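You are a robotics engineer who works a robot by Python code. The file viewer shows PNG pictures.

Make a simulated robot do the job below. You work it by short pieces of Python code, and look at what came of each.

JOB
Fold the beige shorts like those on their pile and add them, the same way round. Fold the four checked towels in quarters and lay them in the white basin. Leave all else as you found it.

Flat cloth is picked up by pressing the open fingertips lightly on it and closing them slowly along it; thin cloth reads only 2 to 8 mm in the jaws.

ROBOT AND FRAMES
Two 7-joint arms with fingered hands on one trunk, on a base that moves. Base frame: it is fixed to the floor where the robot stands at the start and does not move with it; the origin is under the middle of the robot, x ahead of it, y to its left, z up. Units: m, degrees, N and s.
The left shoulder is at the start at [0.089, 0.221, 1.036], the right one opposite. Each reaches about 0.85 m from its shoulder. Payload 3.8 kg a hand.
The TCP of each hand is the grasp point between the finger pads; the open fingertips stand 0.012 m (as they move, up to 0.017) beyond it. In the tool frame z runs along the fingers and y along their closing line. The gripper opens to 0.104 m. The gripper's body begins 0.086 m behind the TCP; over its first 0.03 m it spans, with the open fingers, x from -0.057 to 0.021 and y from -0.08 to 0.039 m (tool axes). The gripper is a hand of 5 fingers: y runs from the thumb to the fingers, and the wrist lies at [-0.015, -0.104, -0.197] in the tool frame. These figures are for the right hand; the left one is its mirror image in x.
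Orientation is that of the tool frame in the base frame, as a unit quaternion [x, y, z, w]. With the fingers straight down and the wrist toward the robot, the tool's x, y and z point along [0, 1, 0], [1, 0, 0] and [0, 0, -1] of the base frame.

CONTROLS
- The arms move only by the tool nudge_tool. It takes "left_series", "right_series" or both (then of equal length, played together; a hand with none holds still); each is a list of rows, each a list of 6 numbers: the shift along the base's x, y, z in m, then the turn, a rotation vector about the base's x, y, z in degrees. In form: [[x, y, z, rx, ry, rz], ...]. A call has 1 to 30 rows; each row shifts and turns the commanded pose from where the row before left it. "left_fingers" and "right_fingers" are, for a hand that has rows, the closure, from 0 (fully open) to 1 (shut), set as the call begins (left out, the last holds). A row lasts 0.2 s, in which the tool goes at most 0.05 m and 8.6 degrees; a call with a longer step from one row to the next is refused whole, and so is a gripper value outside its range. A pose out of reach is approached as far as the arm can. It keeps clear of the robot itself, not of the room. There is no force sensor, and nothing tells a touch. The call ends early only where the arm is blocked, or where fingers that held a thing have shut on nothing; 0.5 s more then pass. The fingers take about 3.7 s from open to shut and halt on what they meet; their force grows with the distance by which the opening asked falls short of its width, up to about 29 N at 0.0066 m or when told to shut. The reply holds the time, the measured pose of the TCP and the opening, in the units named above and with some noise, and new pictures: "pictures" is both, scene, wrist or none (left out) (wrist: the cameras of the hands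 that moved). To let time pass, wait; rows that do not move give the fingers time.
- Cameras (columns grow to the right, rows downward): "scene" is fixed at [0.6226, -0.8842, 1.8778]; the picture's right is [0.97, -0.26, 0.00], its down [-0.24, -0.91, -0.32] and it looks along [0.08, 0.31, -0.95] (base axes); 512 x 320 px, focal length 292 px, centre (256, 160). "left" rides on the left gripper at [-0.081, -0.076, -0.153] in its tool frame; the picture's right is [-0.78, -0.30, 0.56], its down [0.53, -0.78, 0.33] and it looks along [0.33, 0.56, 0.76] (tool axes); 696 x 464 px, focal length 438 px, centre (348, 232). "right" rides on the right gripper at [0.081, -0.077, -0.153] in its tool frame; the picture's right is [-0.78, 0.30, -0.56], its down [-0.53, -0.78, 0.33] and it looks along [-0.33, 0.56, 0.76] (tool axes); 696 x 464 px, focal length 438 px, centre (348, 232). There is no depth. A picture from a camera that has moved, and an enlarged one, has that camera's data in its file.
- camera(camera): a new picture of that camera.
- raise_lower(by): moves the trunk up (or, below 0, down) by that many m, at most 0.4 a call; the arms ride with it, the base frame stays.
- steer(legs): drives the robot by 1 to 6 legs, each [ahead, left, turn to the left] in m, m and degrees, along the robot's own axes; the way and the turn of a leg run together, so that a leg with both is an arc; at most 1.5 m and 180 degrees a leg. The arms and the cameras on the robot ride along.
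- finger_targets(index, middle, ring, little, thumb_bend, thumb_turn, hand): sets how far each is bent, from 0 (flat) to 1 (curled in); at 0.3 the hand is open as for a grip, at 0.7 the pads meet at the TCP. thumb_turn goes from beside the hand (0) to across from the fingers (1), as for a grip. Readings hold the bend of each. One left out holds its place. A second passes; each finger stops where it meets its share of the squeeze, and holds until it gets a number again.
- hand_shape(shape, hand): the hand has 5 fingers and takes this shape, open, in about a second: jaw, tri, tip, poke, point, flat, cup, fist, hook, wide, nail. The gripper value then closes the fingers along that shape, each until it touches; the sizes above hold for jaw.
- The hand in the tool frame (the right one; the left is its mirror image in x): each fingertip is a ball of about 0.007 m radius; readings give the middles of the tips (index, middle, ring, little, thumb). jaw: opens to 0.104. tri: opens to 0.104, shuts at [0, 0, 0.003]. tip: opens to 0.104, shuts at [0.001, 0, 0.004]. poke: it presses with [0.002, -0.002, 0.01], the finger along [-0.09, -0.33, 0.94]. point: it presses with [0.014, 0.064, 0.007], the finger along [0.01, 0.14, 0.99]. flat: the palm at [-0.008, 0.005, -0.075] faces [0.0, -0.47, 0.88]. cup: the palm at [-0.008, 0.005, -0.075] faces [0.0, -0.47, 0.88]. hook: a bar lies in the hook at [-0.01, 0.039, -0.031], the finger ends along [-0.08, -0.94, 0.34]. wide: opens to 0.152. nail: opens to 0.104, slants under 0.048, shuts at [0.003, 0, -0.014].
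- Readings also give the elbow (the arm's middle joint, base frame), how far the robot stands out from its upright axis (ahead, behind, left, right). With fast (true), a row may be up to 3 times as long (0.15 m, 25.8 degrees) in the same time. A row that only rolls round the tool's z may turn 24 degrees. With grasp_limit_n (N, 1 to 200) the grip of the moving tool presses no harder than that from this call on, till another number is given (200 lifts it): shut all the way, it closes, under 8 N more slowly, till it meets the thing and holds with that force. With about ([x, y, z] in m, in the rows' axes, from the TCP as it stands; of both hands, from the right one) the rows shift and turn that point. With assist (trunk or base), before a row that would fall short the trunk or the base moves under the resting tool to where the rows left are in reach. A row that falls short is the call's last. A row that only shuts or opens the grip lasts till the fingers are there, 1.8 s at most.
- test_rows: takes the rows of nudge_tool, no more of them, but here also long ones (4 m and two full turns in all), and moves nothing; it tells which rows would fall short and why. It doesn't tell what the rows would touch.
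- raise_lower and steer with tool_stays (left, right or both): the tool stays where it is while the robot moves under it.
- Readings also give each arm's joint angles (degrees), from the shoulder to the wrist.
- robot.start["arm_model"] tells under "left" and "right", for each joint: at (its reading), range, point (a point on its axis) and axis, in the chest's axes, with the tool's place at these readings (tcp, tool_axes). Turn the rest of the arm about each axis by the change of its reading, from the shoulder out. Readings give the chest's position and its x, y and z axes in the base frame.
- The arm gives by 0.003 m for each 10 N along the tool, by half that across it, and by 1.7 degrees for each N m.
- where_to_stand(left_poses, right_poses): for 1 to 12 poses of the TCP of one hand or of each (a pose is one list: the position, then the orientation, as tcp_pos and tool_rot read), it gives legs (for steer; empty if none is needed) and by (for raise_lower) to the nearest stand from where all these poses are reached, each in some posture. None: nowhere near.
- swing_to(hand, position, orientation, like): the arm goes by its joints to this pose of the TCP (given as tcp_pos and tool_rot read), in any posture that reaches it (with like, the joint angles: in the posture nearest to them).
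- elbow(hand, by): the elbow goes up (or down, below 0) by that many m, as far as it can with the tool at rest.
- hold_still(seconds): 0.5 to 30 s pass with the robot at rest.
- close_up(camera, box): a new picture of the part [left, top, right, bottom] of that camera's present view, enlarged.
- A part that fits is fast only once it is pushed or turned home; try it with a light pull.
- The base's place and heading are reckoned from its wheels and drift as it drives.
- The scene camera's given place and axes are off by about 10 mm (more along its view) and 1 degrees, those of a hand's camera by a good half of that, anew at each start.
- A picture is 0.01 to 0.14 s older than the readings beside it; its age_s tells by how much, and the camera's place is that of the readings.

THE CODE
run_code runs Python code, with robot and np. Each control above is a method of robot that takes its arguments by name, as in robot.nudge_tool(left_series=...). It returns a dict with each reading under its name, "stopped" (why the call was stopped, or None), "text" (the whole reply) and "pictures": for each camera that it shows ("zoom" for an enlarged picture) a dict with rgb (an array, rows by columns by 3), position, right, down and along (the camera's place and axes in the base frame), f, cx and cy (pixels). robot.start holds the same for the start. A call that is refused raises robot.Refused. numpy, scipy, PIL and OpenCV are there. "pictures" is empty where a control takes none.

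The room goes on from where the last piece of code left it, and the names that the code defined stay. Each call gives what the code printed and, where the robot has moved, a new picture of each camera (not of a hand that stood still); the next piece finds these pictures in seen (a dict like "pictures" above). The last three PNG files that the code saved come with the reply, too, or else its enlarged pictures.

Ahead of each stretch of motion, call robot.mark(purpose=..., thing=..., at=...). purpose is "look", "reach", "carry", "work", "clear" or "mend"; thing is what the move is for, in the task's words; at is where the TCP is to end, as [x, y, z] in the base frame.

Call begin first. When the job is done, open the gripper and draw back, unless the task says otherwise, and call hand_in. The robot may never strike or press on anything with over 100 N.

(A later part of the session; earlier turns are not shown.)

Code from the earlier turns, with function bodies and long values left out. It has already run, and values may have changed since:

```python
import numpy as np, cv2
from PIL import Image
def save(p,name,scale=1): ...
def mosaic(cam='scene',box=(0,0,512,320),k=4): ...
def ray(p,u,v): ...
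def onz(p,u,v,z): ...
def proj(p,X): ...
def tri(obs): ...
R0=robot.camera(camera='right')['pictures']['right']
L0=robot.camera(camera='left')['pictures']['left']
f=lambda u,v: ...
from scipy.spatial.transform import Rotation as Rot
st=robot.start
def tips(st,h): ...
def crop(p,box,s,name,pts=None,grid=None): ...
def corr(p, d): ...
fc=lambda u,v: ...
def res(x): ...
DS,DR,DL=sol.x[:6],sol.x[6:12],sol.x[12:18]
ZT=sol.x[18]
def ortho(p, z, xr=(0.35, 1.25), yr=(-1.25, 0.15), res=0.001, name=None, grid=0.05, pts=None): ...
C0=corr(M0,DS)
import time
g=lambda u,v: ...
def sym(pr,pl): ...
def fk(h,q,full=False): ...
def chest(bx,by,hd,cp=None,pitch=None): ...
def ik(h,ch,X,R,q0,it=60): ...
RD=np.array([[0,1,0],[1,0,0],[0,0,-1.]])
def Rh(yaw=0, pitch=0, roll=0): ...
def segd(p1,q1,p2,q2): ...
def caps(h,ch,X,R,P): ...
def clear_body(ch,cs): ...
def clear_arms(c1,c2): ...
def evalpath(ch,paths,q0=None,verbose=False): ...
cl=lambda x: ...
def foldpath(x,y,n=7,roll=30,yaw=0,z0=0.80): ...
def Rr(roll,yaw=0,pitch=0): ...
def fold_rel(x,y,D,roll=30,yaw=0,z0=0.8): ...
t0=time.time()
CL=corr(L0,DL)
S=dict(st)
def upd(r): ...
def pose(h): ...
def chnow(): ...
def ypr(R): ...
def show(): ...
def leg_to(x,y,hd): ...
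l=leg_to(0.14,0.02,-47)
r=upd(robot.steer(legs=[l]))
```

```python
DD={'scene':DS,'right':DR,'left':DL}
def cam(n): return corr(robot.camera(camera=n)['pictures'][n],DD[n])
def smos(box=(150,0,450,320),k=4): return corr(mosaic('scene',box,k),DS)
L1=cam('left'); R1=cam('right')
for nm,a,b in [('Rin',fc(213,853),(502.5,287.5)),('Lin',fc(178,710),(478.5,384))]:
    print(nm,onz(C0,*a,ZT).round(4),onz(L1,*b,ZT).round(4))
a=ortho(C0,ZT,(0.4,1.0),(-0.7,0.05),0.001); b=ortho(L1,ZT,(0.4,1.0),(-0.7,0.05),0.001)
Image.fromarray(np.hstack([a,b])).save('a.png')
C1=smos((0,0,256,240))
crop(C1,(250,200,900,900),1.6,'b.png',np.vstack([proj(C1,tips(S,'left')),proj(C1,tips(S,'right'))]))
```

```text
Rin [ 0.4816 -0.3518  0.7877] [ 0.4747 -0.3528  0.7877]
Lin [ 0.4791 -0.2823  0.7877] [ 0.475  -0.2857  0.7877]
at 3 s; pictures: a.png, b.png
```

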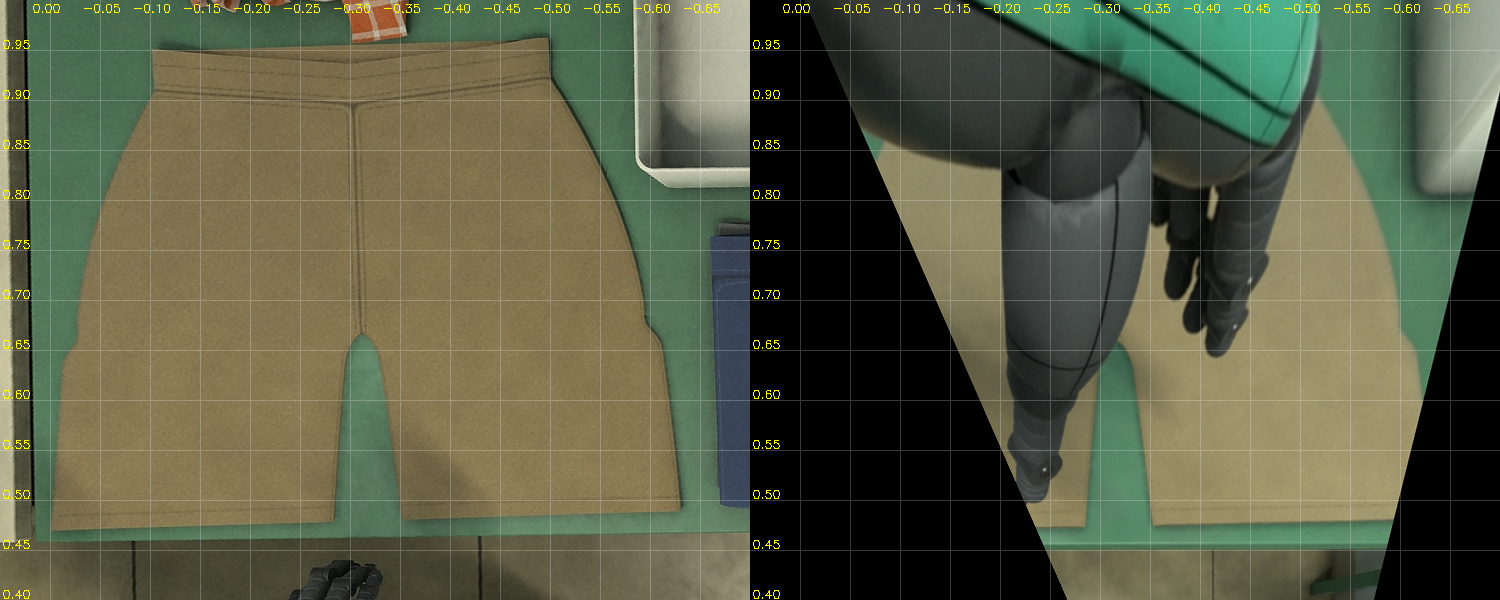

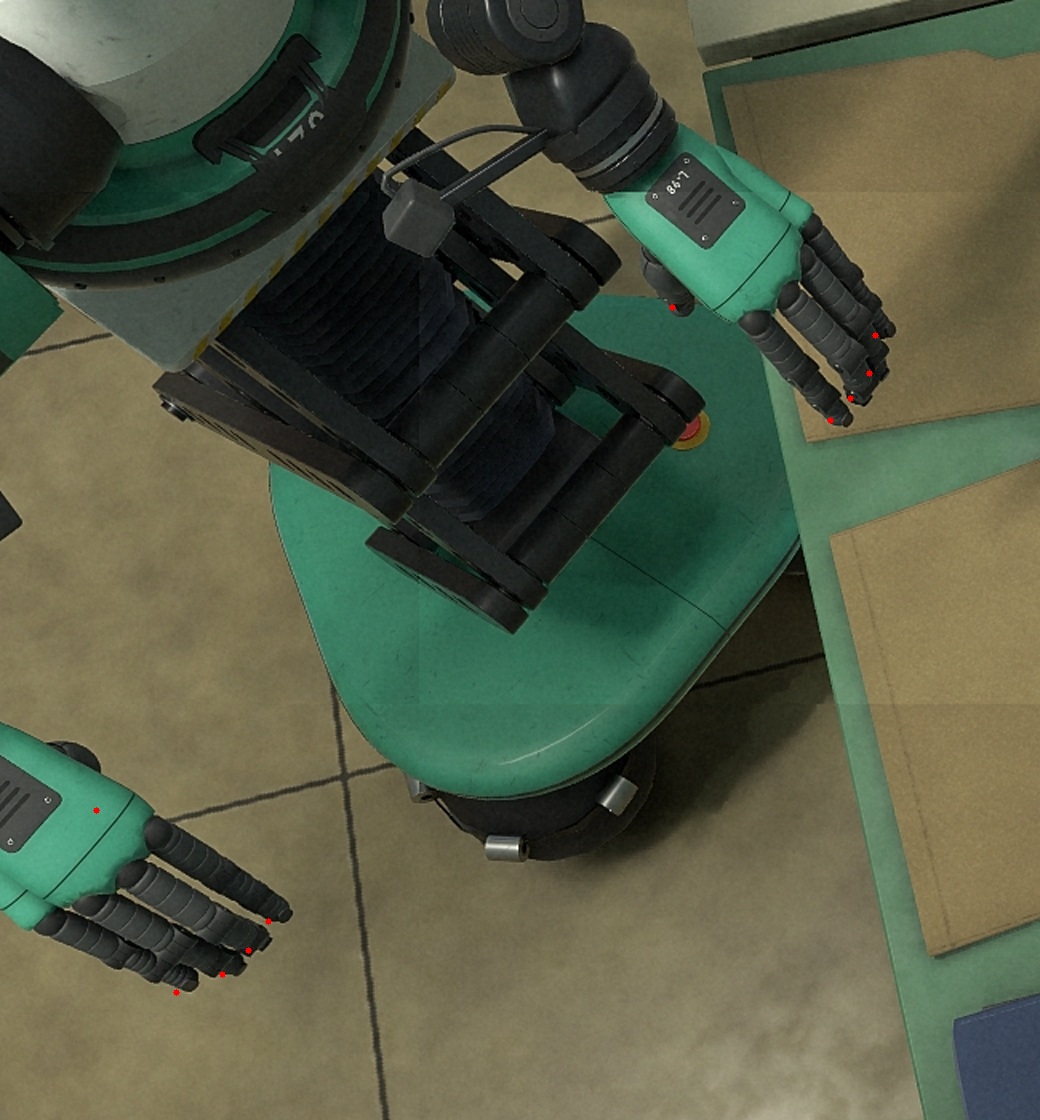

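```python
from scipy.interpolate import CubicSpline, PchipInterpolator
from scipy.spatial.transform import Slerp
CMD={h:pose(h) for h in['left','right']}
def sync(*hs):
    for h in (hs or ['left','right']): CMD[h]=pose(h)
def plan(W,step=0.04,rstep=7.5,smooth=True,ease=True,n=None):
    """W: hand -> list of (X,R) waypoints (equal count). Returns rows and sampled poses."""
    hs=list(W); m=len(W[hs[0]])
    K={h:[CMD[h]]+[(np.array(X,float),R) for X,R in W[h]] for h in hs}
    for h in hs:
        for i in range(1,m+1):
            if K[h][i][1] is None: K[h][i]=(K[h][i][0],K[h][i-1][1])
    seg=[max(1e-3,max(max(np.linalg.norm(K[h][i+1][0]-K[h][i][0])/step,np.degrees(Rot.from_matrix(K[h][i+1][1]@K[h][i][1].T).magnitude())/rstep) for h in hs)) for i in range(m)]
    T=np.r_[0,np.cumsum(seg)]
    N=n or max(1,int(np.ceil(T[-1]+(1 if ease and T[-1]>2 else 0))))
    while True:
        w=np.ones(N)
        if ease and N>3: w[0]=w[-1]=0.5
        ts=np.r_[0,np.cumsum(w)]/w.sum()*T[-1]; ts[-1]=T[-1]
        rows={};poses={};ok=True
        for h in hs:
            P=np.array([k[0] for k in K[h]])
            X=PchipInterpolator(T,P)(ts) if (smooth and m>1) else np.stack([np.interp(ts,T,P[:,j]) for j in range(3)],1)
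            Rs=Slerp(T,Rot.from_matrix([k[1] for k in K[h]]))(ts)
            rw=np.hstack([np.diff(X,axis=0),np.degrees((Rs[1:]*Rs[:-1].inv()).as_rotvec())])
            if np.linalg.norm(rw[:,:3],axis=1).max()>0.0495 or np.linalg.norm(rw[:,3:],axis=1).max()>8.5: ok=False
            rows[h]=rw; poses[h]=list(zip(X[1:],Rs[1:].as_matrix()))
        if ok: return rows,poses
        N+=1
def test(W,**k):
    rows,poses=plan(W,**k); n=len(next(iter(rows.values())))
    if n>30:
        rows,poses=plan(W,**k); idx=np.unique(np.linspace(0,n-1,28).astype(int))
        for h in rows:
            ps=[CMD[h]]+[poses[h][i] for i in idx]
            rows[h]=np.array([np.r_[b[0]-a[0],np.degrees(Rot.from_matrix(b[1]@a[1].T).as_rotvec())] for a,b in zip(ps,ps[1:])])
    r=robot.test_rows(**{h+'_series':rows[h].tolist() for h in rows}); 
    print('rows',n,'|',' / '.join(l for l in r['text'].split('\n') if 'fingertips' not in l))
    w=evalpath(chnow(),poses,{h:S[h+'_joint angles'] for h in['left','right']}); print({k:round(float(v),3) for k,v in w.items()})
    return r
def go(W,fingers=None,extra=None,quiet=False,**k):
    rows,poses=plan(W,**k); n=len(next(iter(rows.values())))
    nch=int(np.ceil(n/30)); cuts=np.linspace(0,n,nch+1).astype(int)
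    for a,b in zip(cuts,cuts[1:]):
        args={h+'_series':rows[h][a:b].tolist() for h in rows}
        if fingers and a==0: args.update({h+'_fingers':float(v) for h,v in fingers.items()})
        if extra: args.update(extra)
        r=upd(robot.nudge_tool(**args))
        for h in rows: CMD[h]=poses[h][b-1]
        if r.get('stopped'):
            print(r['text']); sync(*rows); return r
    if not quiet:
        for h in rows:
            X,R=pose(h); print(h,X,'d(mm)',((X-CMD[h][0])*1000).round(1),'ypr',ypr(R),'w',S[h+'_width'],'bend',S[h+'_bend'])
    return r
W={'left':[([0.68,-0.25,0.93],Rh(-28)),([0.83,-0.16,0.89],Rh(-10)),([0.892,-0.117,0.825],Rh(0))],
   'right':[([0.38,-0.46,0.92],Rh(-25)),([0.515,-0.22,0.89],Rh(-5)),([0.513,-0.016,0.825],Rh(0))]}
test(W)
```

```text
rows 20 | right hand would fall short: row 20 (row 20: the arm would meet the other arm; short by 0.016 m and 0.0 degrees; the last pose is in reach with the trunk moved by 0.05 m; with assist the robot looks for a place from which the rows are in reach)
{'err': 0.0, 'body': 0.026, 'arms': 0.04, 'elb': 93.593, 'zmin': 0.996, 'lim': 4.232}
at 3 s; pictures: scene
```

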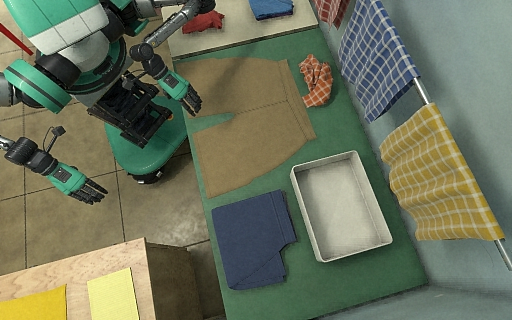

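```python
for yaw,roll in [(15,0),(25,0),(0,12),(10,8)]:
    W={'left':[([0.68,-0.25,0.93],Rh(-28)),([0.83,-0.16,0.89],Rh(-10)),([0.892,-0.117,0.825],Rh(0)),([0.892,-0.117,0.79],Rh(0))],
   'right':[([0.38,-0.46,0.92],Rh(-25)),([0.515,-0.22,0.89],Rh(yaw/2)),([0.513,-0.016,0.825],Rr(roll,yaw)),([0.513,-0.016,0.79],Rr(roll,yaw))]}
    print(yaw,roll); test(W)
```

```text
15 0
rows 21 | every row is in reach
{'err': 0.0, 'body': 0.037, 'arms': 0.066, 'elb': 92.94, 'zmin': 0.987, 'lim': 4.227}
25 0
rows 21 | every row is in reach
{'err': 0.0, 'body': 0.048, 'arms': 0.083, 'elb': 92.94, 'zmin': 0.979, 'lim': 4.227}
0 12
rows 21 | every row is in reach
{'err': 0.0, 'body': 0.037, 'arms': 0.06, 'elb': 92.94, 'zmin': 0.974, 'lim': 4.227}
10 8
rows 21 | every row is in reach
{'err': 0.0, 'body': 0.041, 'arms': 0.071, 'elb': 92.94, 'zmin': 0.972, 'lim': 4.227}
at 3 s; pictures: scene
```

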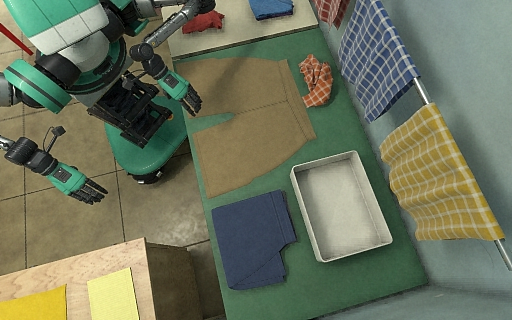

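```python
W={'left':[([0.68,-0.25,0.93],Rh(-28)),([0.83,-0.16,0.89],Rh(-14)),([0.892,-0.117,0.822],Rh(-8))],
   'right':[([0.38,-0.46,0.92],Rh(-25)),([0.515,-0.22,0.89],Rh(3)),([0.513,-0.028,0.822],Rh(12))]}
robot.mark(purpose='reach',thing='beige shorts',at=[0.892,-0.117,0.80])
r=go(W,fingers={'left':0.45,'right':0.45}); show()
print(S['left_fingertips'],S['right_fingertips'])
L2=cam('left');R2=cam('right');C2=smos()
crop(C2,(0,100,900,800),1.5,'a.png',np.vstack([proj(C2,tips(S,'left')),proj(C2,tips(S,'right'))]))
```

```text
left [ 0.892  -0.1164  0.8224] d(mm) [0.  0.6 0.4] ypr [-8.2  0.2  0. ] w 0.0569 bend [0.48, 0.48, 0.48, 0.48, 0.48, 1.0]
right [ 0.5127 -0.0279  0.8218] d(mm) [-0.3  0.1 -0.2] ypr [11.8 -0.2  0.1] w 0.0562 bend [0.48, 0.48, 0.48, 0.48, 0.49, 1.0]
t 8.7 base [0.1392, 0.0233, -48.5] chest [0.1742, -0.0189, 1.0467] trunk [-0.128, 0.328]
  left [ 0.892  -0.1164  0.8224] ypr [-8.2  0.2  0. ] w 0.0569 q [100.3, 75.3, -85.8, 94.7, 55.1, -71.1, 65.6] elb [0.6381, 0.2059, 1.028]
  right [ 0.5127 -0.0279  0.8218] ypr [11.8 -0.2  0.1] w 0.0562 q [97.4, -7.6, -88.7, 110.7, 51.3, -75.8, 60.3] elb [0.273, -0.36, 0.9932]
[[-0.0063, 0.0352, 0.0038], [0.0112, 0.0355, 0.0043], [0.0267, 0.0366, 0.0003], [0.0419, 0.0379, -0.0124], [-0.0002, -0.0362, 0.0034]] [[0.0058, 0.0356, 0.0044], [-0.0105, 0.0349, 0.0038], [-0.0261, 0.036, -0.0006], [-0.0418, 0.0386, -0.0111], [-0.0004, -0.0363, 0.0032]]
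at 9 s; pictures: scene, right, left, a.png
```

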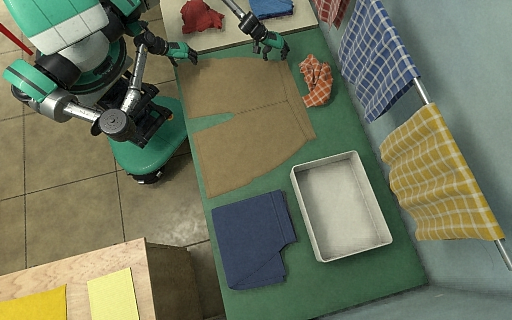

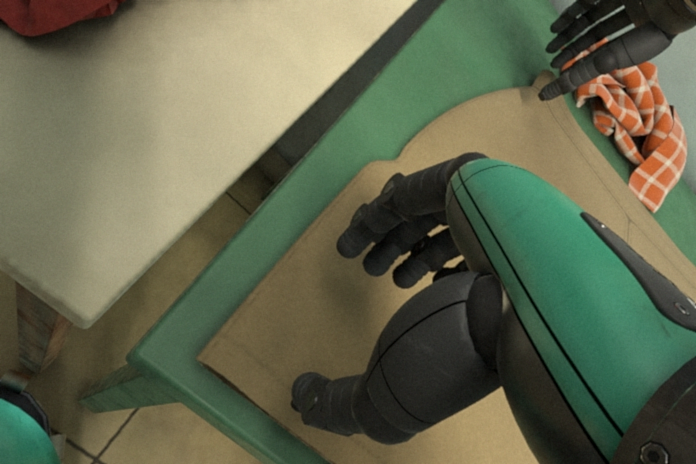

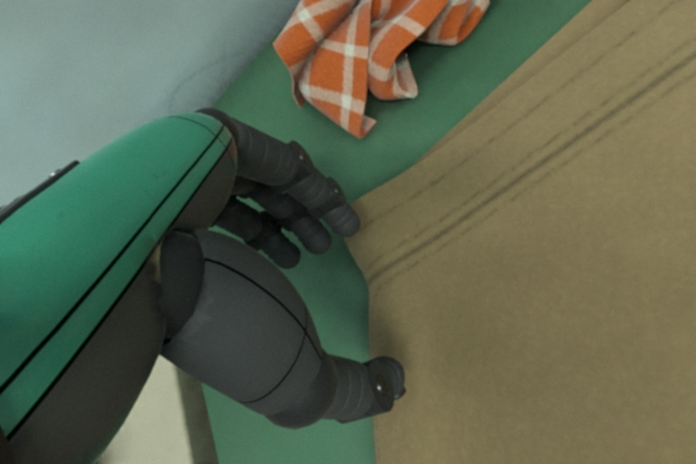

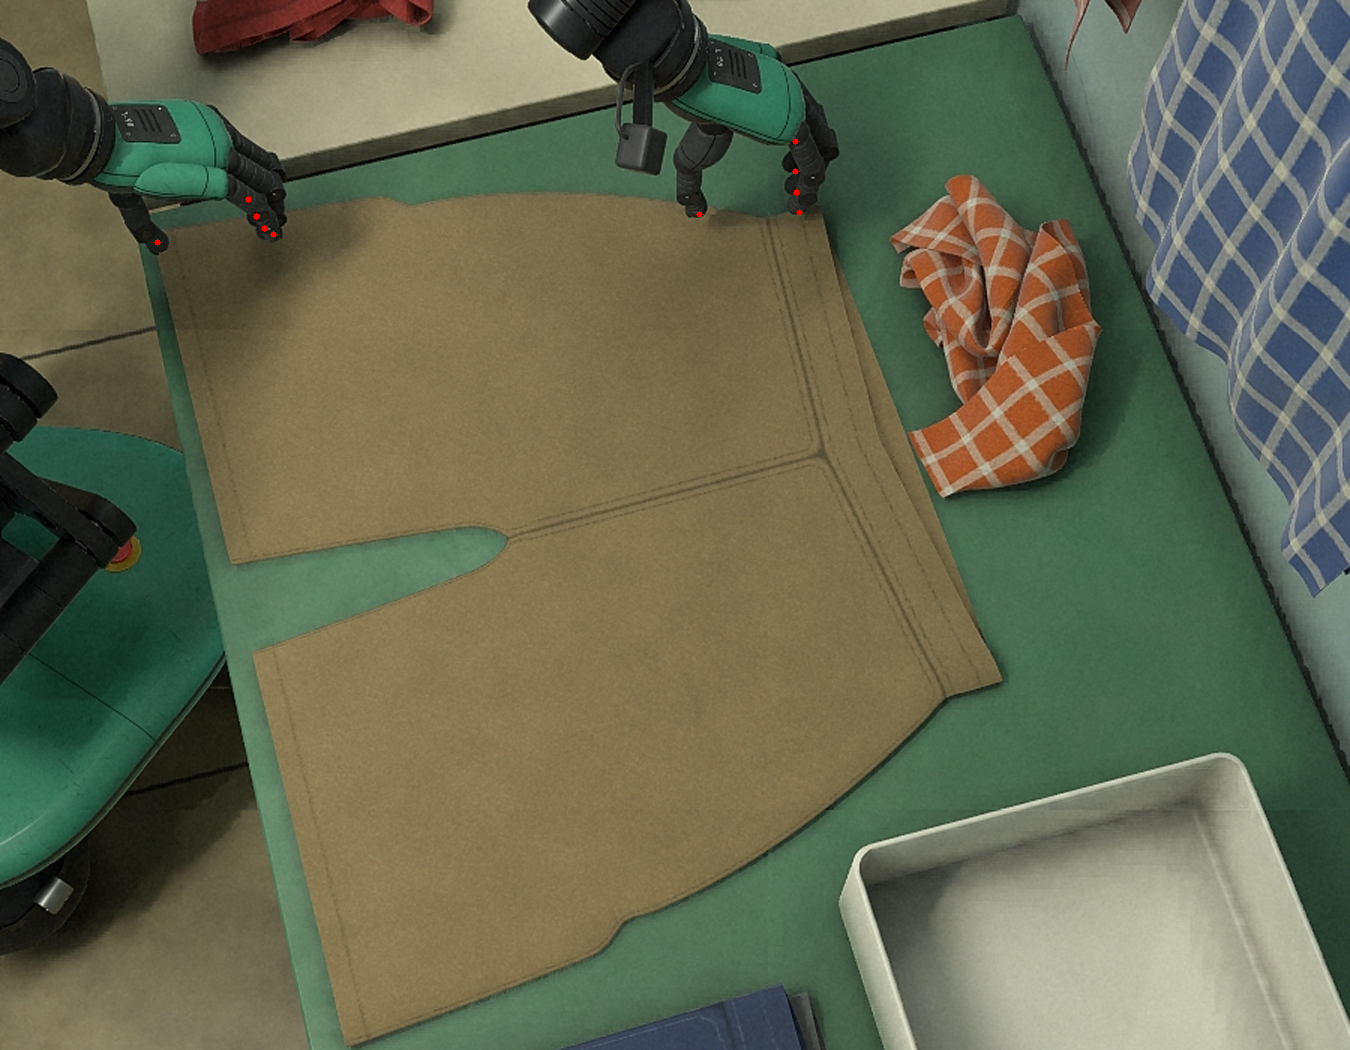

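```python
a=ortho(L2,ZT,(0.8,1.0),(-0.2,-0.03),0.0004,pts=tips(S,'left'),grid=0.02); b=ortho(R2,ZT,(0.44,0.64),(-0.12,0.05),0.0004,pts=tips(S,'right'),grid=0.02)
Image.fromarray(np.hstack([a,b])).save('a.png')
print(tri([(C0,*fc(51,180)),(R2,197,358)]),tri([(C0,*fc(1035,157)),(L2,369,283)]),tri([(C0,*fc(466,136)),(R2,396,160)]))
```

```text
(array([0.47030107, 0.00301948, 0.78291226]), array([0.0008, 0.0008])) (array([ 0.9056245 , -0.11510421,  0.80099217]), array([0.0017, 0.0017])) (array([ 0.6600138 , -0.01947694,  0.77897113]), array([0.0002, 0.0002]))
at 9 s; pictures: a.png
```

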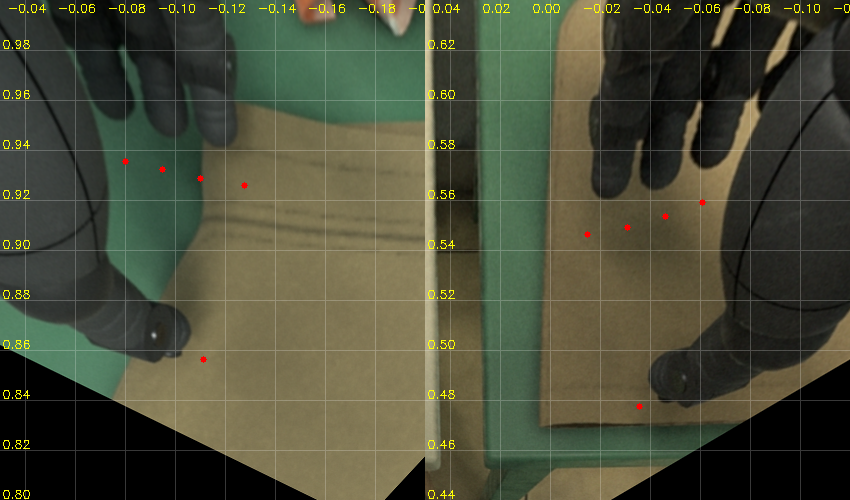

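```python
r=go({'left':[([0.892,-0.122,0.796],Rh(-8))],'right':[([0.515,-0.026,0.796],Rh(12))]},step=0.012); show()
print(S['left_fingertips'],S['right_fingertips'])
```

```text
left [ 0.8922 -0.1214  0.7975] d(mm) [0.2 0.6 1.5] ypr [-8.1  0.3 -0.1] w 0.0566 bend [0.48, 0.48, 0.48, 0.48, 0.48, 1.0]
right [ 0.5146 -0.0256  0.7963] d(mm) [-0.4  0.4  0.3] ypr [11.8 -0.2  0.1] w 0.0562 bend [0.48, 0.48, 0.48, 0.48, 0.49, 1.0]
t 10.0 base [0.1392, 0.0234, -48.5] chest [0.1739, -0.0187, 1.0468] trunk [-0.128, 0.328]
  left [ 0.8922 -0.1214  0.7975] ypr [-8.1  0.3 -0.1] w 0.0566 q [97.7, 74.1, -86.6, 93.6, 53.1, -68.4, 67.9] elb [0.64, 0.1999, 1.0219]
  right [ 0.5146 -0.0256  0.7963] ypr [11.8 -0.2  0.1] w 0.0562 q [95.2, -7.8, -91.9, 109.7, 48.0, -73.8, 61.0] elb [0.2719, -0.358, 0.9809]
[[-0.0063, 0.0352, 0.0038], [0.0112, 0.0355, 0.0043], [0.0267, 0.0366, 0.0003], [0.0419, 0.0379, -0.0124], [-0.0002, -0.0362, 0.0034]] [[0.0058, 0.0356, 0.0044], [-0.0105, 0.0349, 0.0038], [-0.0261, 0.036, -0.0006], [-0.0418, 0.0386, -0.0111], [-0.0004, -0.0363, 0.0032]]
at 10 s; pictures: scene, right, left
```

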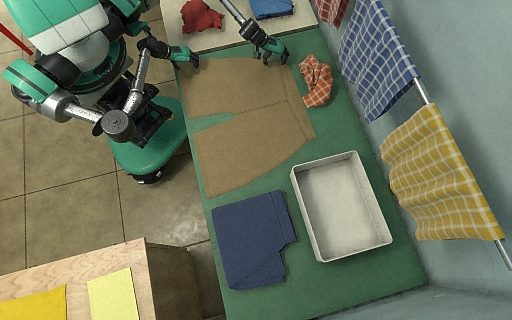

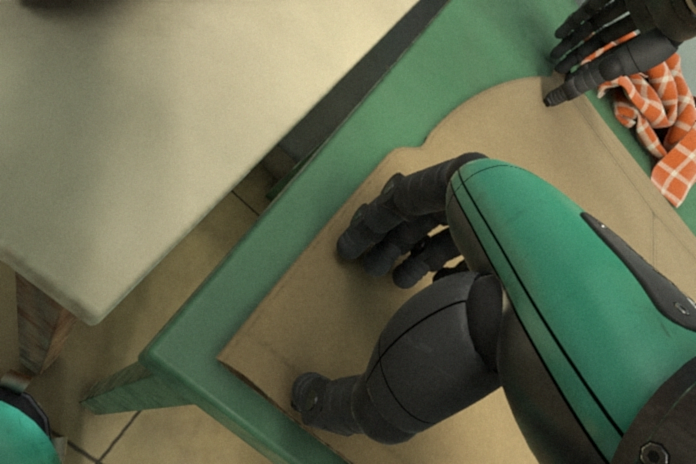

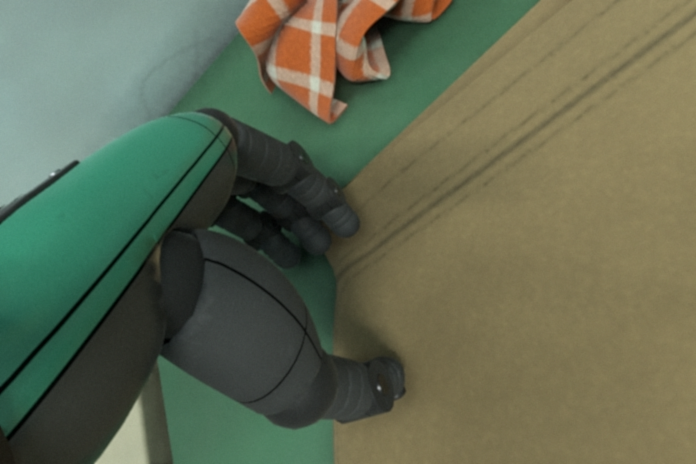

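```python
r=go({'left':[([0.892,-0.122,0.792],None)],'right':[([0.515,-0.026,0.792],None)]})
print(S['left_fingertips'],S['right_fingertips'])
r=robot.camera(camera='scene'); print(r.keys())
```

```text
left [ 0.8923 -0.1217  0.7967] d(mm) [0.3 0.3 4.7] ypr [-8.1  0.7 -0.1] w 0.0564 bend [0.48, 0.48, 0.48, 0.48, 0.48, 1.0]
right [ 0.5148 -0.0258  0.7921] d(mm) [-0.2  0.2  0.1] ypr [11.8 -0.1  0.1] w 0.0562 bend [0.48, 0.48, 0.48, 0.48, 0.49, 1.0]
[[-0.0063, 0.0352, 0.0038], [0.0107, 0.0344, 0.0038], [0.0267, 0.0366, 0.0003], [0.0419, 0.0379, -0.0124], [-0.0002, -0.0362, 0.0034]] [[0.0058, 0.0356, 0.0044], [-0.0105, 0.0349, 0.0038], [-0.0261, 0.036, -0.0006], [-0.0418, 0.0386, -0.0111], [-0.0004, -0.0363, 0.0032]]
dict_keys(['stopped', 'text', 'taken', 'pictures'])
at 11 s; pictures: scene, right
```

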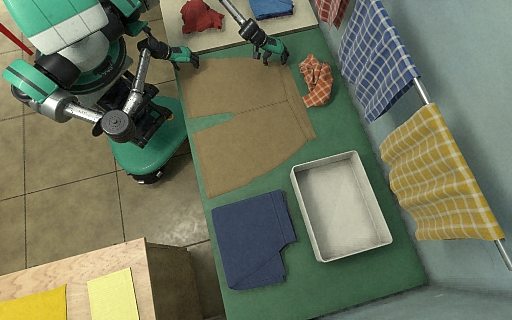

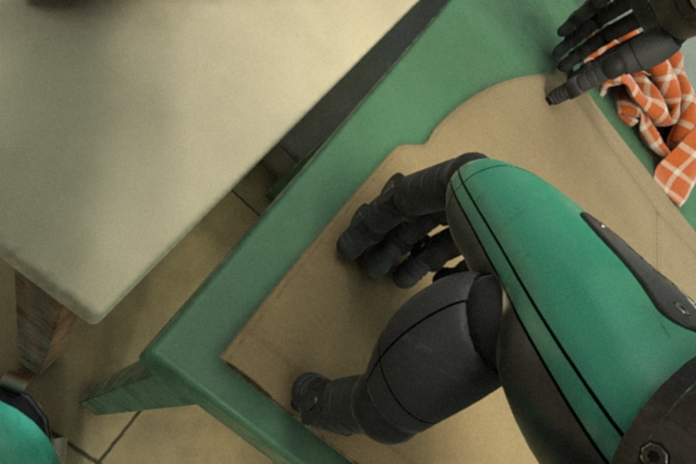

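```python
r=go({'left':[([0.892,-0.122,0.7945],None)],'right':[([0.515,-0.026,0.787],None)]})
```

```text
left [ 0.8922 -0.1218  0.7969] d(mm) [0.2 0.2 2.4] ypr [-8.2  0.7 -0.1] w 0.0566 bend [0.48, 0.48, 0.48, 0.48, 0.48, 1.0]
right [ 0.5146 -0.0252  0.7905] d(mm) [-0.4  0.8  3.5] ypr [11.9 -0.1  0.1] w 0.0564 bend [0.48, 0.48, 0.48, 0.48, 0.49, 1.0]
at 11 s; pictures: scene
```

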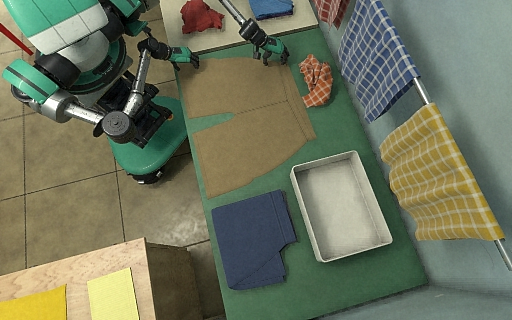

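```python
def grip(n=3,**kw):
    args={}
    for h,v in kw.items():
        if h in('left','right'): args[h+'_series']=[[0]*6]*n; args[h+'_fingers']=float(v)
        else: args[h]=v
    r=upd(robot.nudge_tool(**args))
    for h in kw:
        if h in('left','right'):
            X,R=pose(h); print(h,X,'d(mm)',((X-CMD[h][0])*1000).round(1),'w',S[h+'_width'],'bend',S[h+'_bend'],'t',S['time'])
    return r
robot.mark(purpose='work',thing='beige shorts',at=[0.892,-0.122,0.795])
r=grip(n=3,left=1,right=1)
print(r['text'])
```

```text
left [ 0.8897 -0.1222  0.7981] d(mm) [-2.3 -0.2  3.6] w 0.0 bend [0.7, 0.72, 0.72, 0.72, 0.68, 1.0] t 15.3
right [ 0.5151 -0.0259  0.791 ] d(mm) [0.1 0.1 4. ] w 0.0 bend [0.7, 0.71, 0.72, 0.72, 0.67, 1.0] t 15.3
time: 15.3
left_tcp_pos: [0.8897, -0.1222, 0.7981]
left_tool_rot: [0.756, 0.655, 0.0, 0.001]
left_width: 0.0
left_shape: jaw
left_bend: [0.7, 0.72, 0.72, 0.72, 0.68, 1.0]
left_fingertips: [[-0.0063, 0.0041, 0.0035], [0.0124, -0.0008, 0.004], [0.0265, -0.0002, 0.0015], [0.0429, 0.0005, -0.0121], [0.0003, -0.0103, 0.003]]
left_joint angles: [97.5, 74.1, -86.5, 93.7, 53.3, -68.5, 67.9]
left_elbow: [0.64, 0.2, 1.0222]
right_tcp_pos: [0.5151, -0.0259, 0.791]
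right_tool_rot: [0.63, 0.777, 0.002, 0.002]
right_width: 0.0
right_shape: jaw
right_bend: [0.7, 0.71, 0.72, 0.72, 0.67, 1.0]
right_fingertips: [[0.0069, 0.0032, 0.0042], [-0.008, 0.0047, 0.0032], [-0.028, 0.0005, 0.0011], [-0.0432, 0.0017, -0.0122], [0.0012, -0.0128, 0.003]]
right_joint angles: [93.1, -7.6, -92.1, 109.5, 46.0, -74.0, 60.1]
right_elbow: [0.27, -0.3569, 0.9709]
left joints allow a turn about the tool's z of: [120.0, -100.0]
right joints allow a turn about the tool's z of: [10.0, -110.0]
trunk travel left (down, up): [-0.128, 0.328]
robot x, y, heading: [0.1392, 0.0233, -48.5]
stands out: [0.64, 0.38, 0.55, 0.35]
chest position: [0.1726, -0.0186, 1.0471]
chest axes: [[0.6389, -0.7182, -0.2758], [0.7474, 0.6644, 0.001], [0.1826, -0.2068, 0.9612]]
at 15 s; pictures: scene, right, left
```

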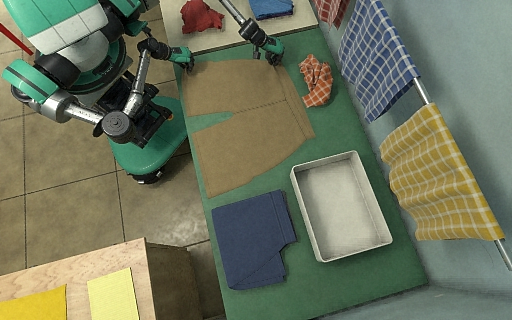

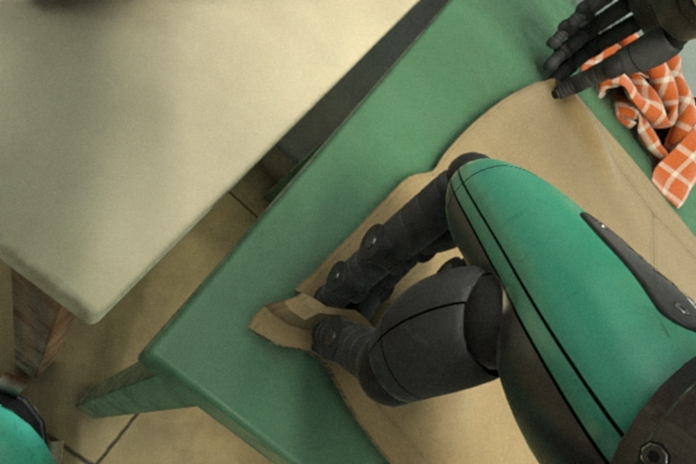

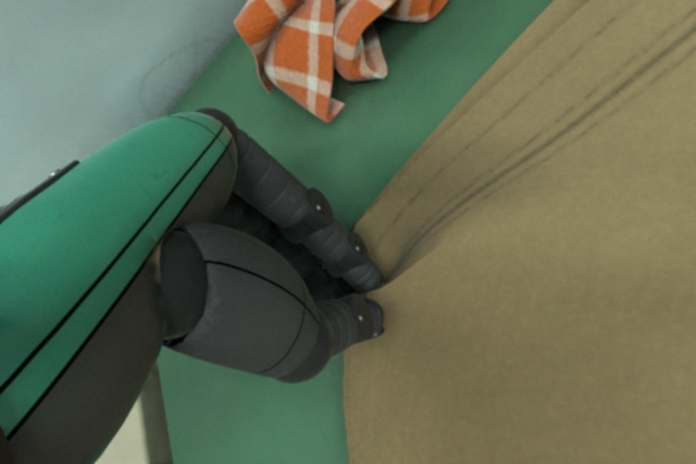

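```python
def zoom(c,box,name,s=1.5):
    z=robot.close_up(camera=c,box=box)['pictures']['zoom']; save(z,name,s); return corr(z,DD[c])
zoom('left',[270,200,450,360],'a.png');zoom('right',[230,250,410,390],'b.png')
C2=smos((160,20,310,110),6); save(C2,'c.png',1.6)
```

```text
at 15 s; pictures: a.png, b.png, c.png
```

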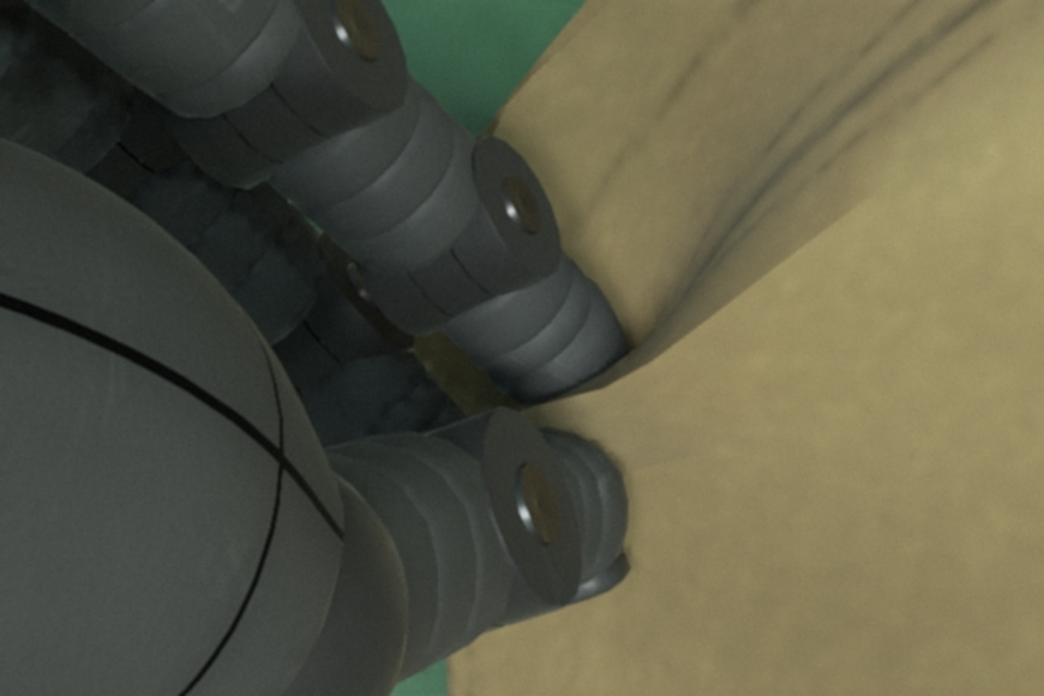

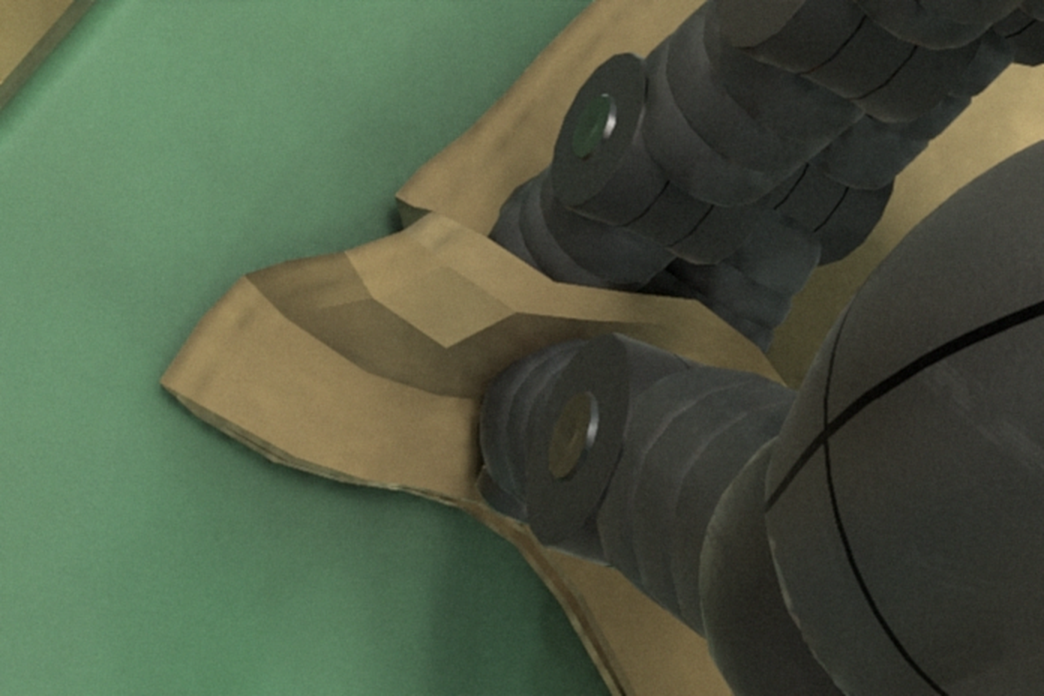

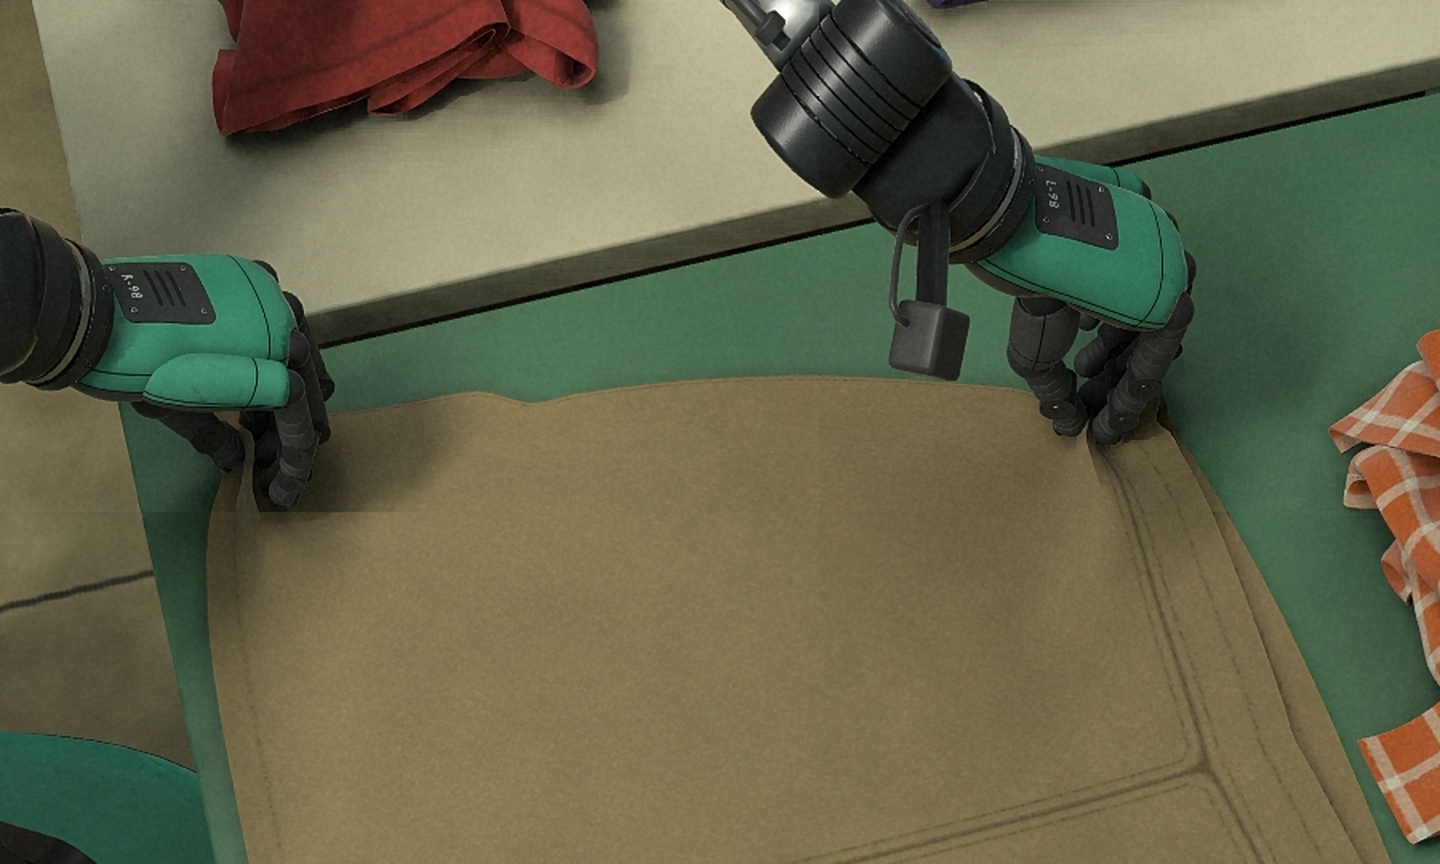

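```python
W={'left':[([0.892,-0.128,0.835],Rr(3,-8)),([0.896,-0.174,0.902],Rr(10,-4))],
   'right':[([0.516,-0.045,0.86],Rr(4,11)),([0.525,-0.187,0.99],Rr(12,6))]}
test(W)
robot.mark(purpose='work',thing='beige shorts',at=[0.905,-0.486,0.81])
r=go(W,step=0.03); show()
save(smos(),'a.png')
```

```text
rows 8 | every row is in reach
{'err': 0.0, 'body': 0.045, 'arms': 0.075, 'elb': 77.806, 'zmin': 0.977, 'lim': 16.193}
left [ 0.8949 -0.174   0.9028] d(mm) [-1.1  0.   0.8] ypr [-4.1 -0.7 10. ] w 0.0 bend [0.69, 0.72, 0.72, 0.72, 0.69, 1.0]
right [ 0.5254 -0.188   0.9905] d(mm) [ 0.4 -1.   0.5] ypr [ 6.2  1.4 12. ] w 0.0 bend [0.7, 0.7, 0.71, 0.72, 0.68, 1.0]
t 17.8 base [0.1392, 0.0233, -48.5] chest [0.1744, -0.0189, 1.0467] trunk [-0.128, 0.328]
  left [ 0.8949 -0.174   0.9028] ypr [-4.1 -0.7 10. ] w 0.0 q [110.4, 56.2, -85.4, 78.6, 53.9, -90.8, 60.3] elb [0.6569, 0.1111, 1.053]
  right [ 0.5254 -0.188   0.9905] ypr [ 6.2  1.4 12. ] w 0.0 q [105.6, 15.3, -65.7, 106.9, 81.6, -76.1, 40.9] elb [0.1879, -0.4439, 1.046]
at 19 s; pictures: scene, right, left, a.png
```

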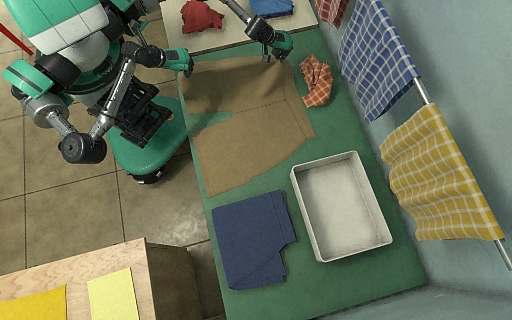

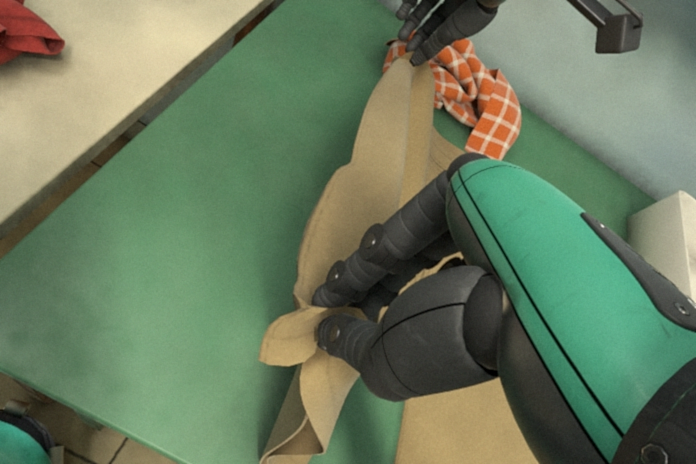

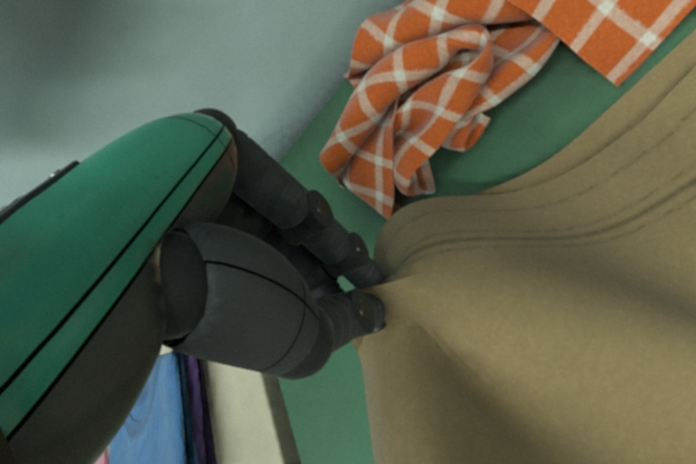

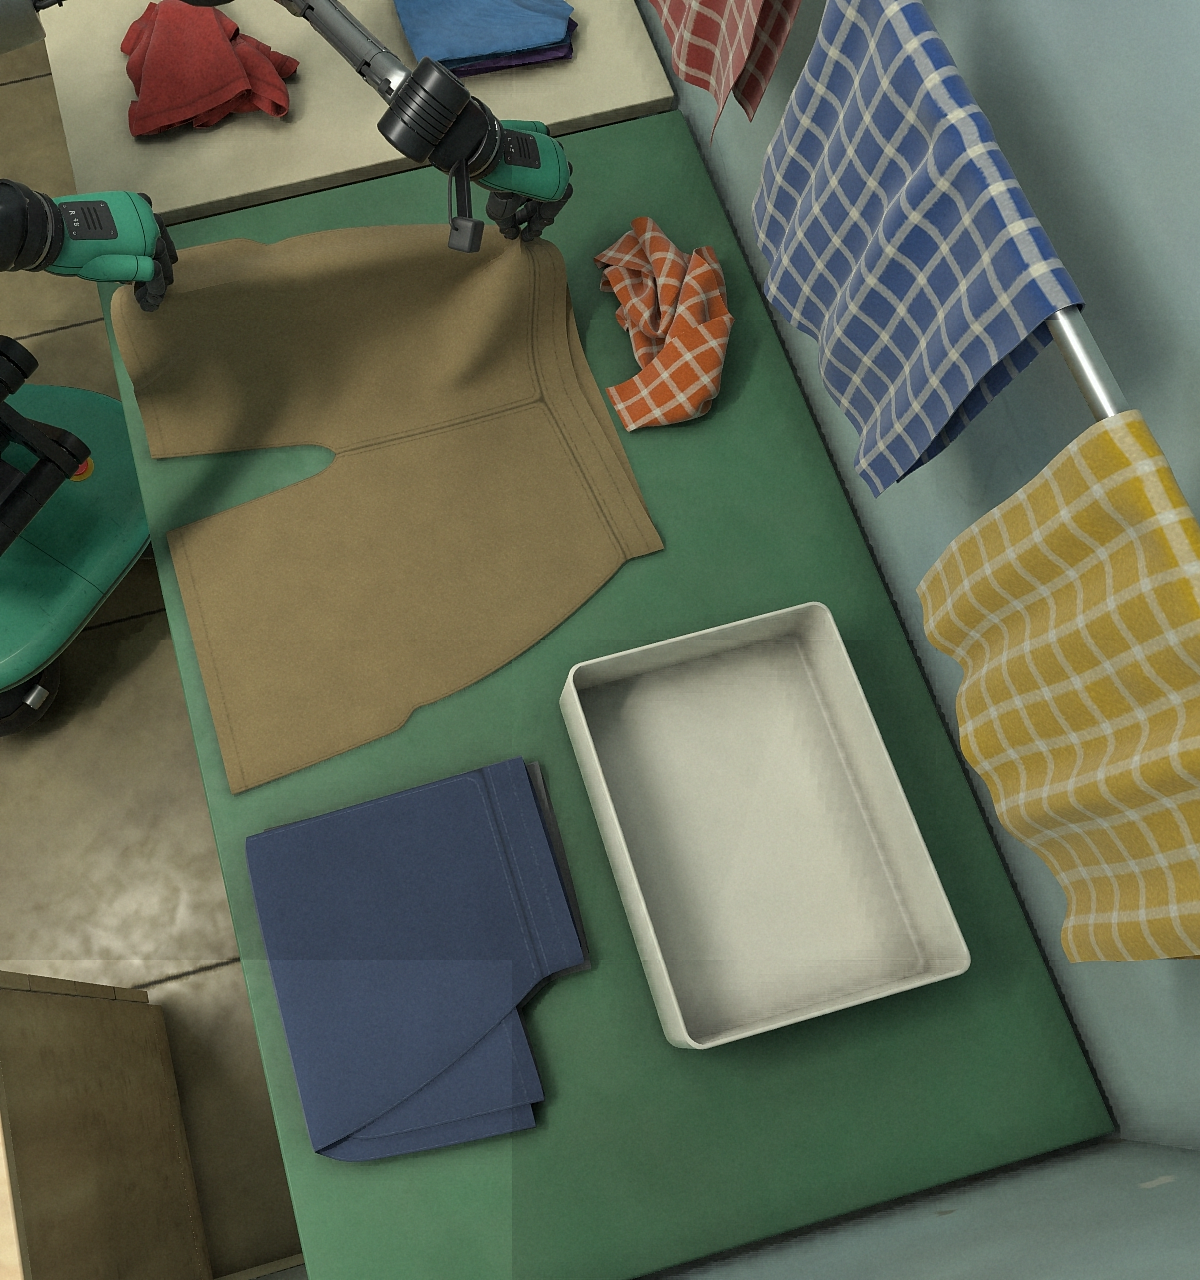

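```python
def drive(x,y,hd,**k):
    b0=np.array(S['robot x, y, heading']); d={h:(CMD[h][0]-pose(h)[0],CMD[h][1]@pose(h)[1].T) for h in CMD}
    r=upd(robot.steer(legs=[leg_to(x,y,hd)],**k))
    b1=np.array(S['robot x, y, heading']); Rz=Rot.from_euler('z',b1[2]-b0[2],degrees=True).as_matrix()
    stay=k.get('tool_stays')
    for h in CMD:
        if stay in(h,'both'): continue
        X,R=pose(h); CMD[h]=(X+Rz@d[h][0],Rz@d[h][1]@Rz.T@R)
    show(); return r
r=drive(0.147,-0.23,-48.5)
C3=smos(); save(C3,'a.png')
```

```text
t 21.0 base [0.1541, -0.2323, -48.2] chest [0.1854, -0.2682, 1.0471] trunk [-0.128, 0.328]
  left [ 0.9061 -0.4236  0.9033] ypr [-4.2 -0.7 10. ] w 0.0 q [110.4, 56.1, -85.4, 78.5, 53.9, -90.8, 60.3] elb [0.6679, -0.1399, 1.053]
  right [ 0.5364 -0.437   0.9906] ypr [ 6.2  1.4 11.9] w 0.0 q [105.6, 15.2, -65.8, 106.8, 81.6, -76.1, 41.0] elb [0.199, -0.6941, 1.046]
at 22 s; pictures: scene, right, left, a.png
```

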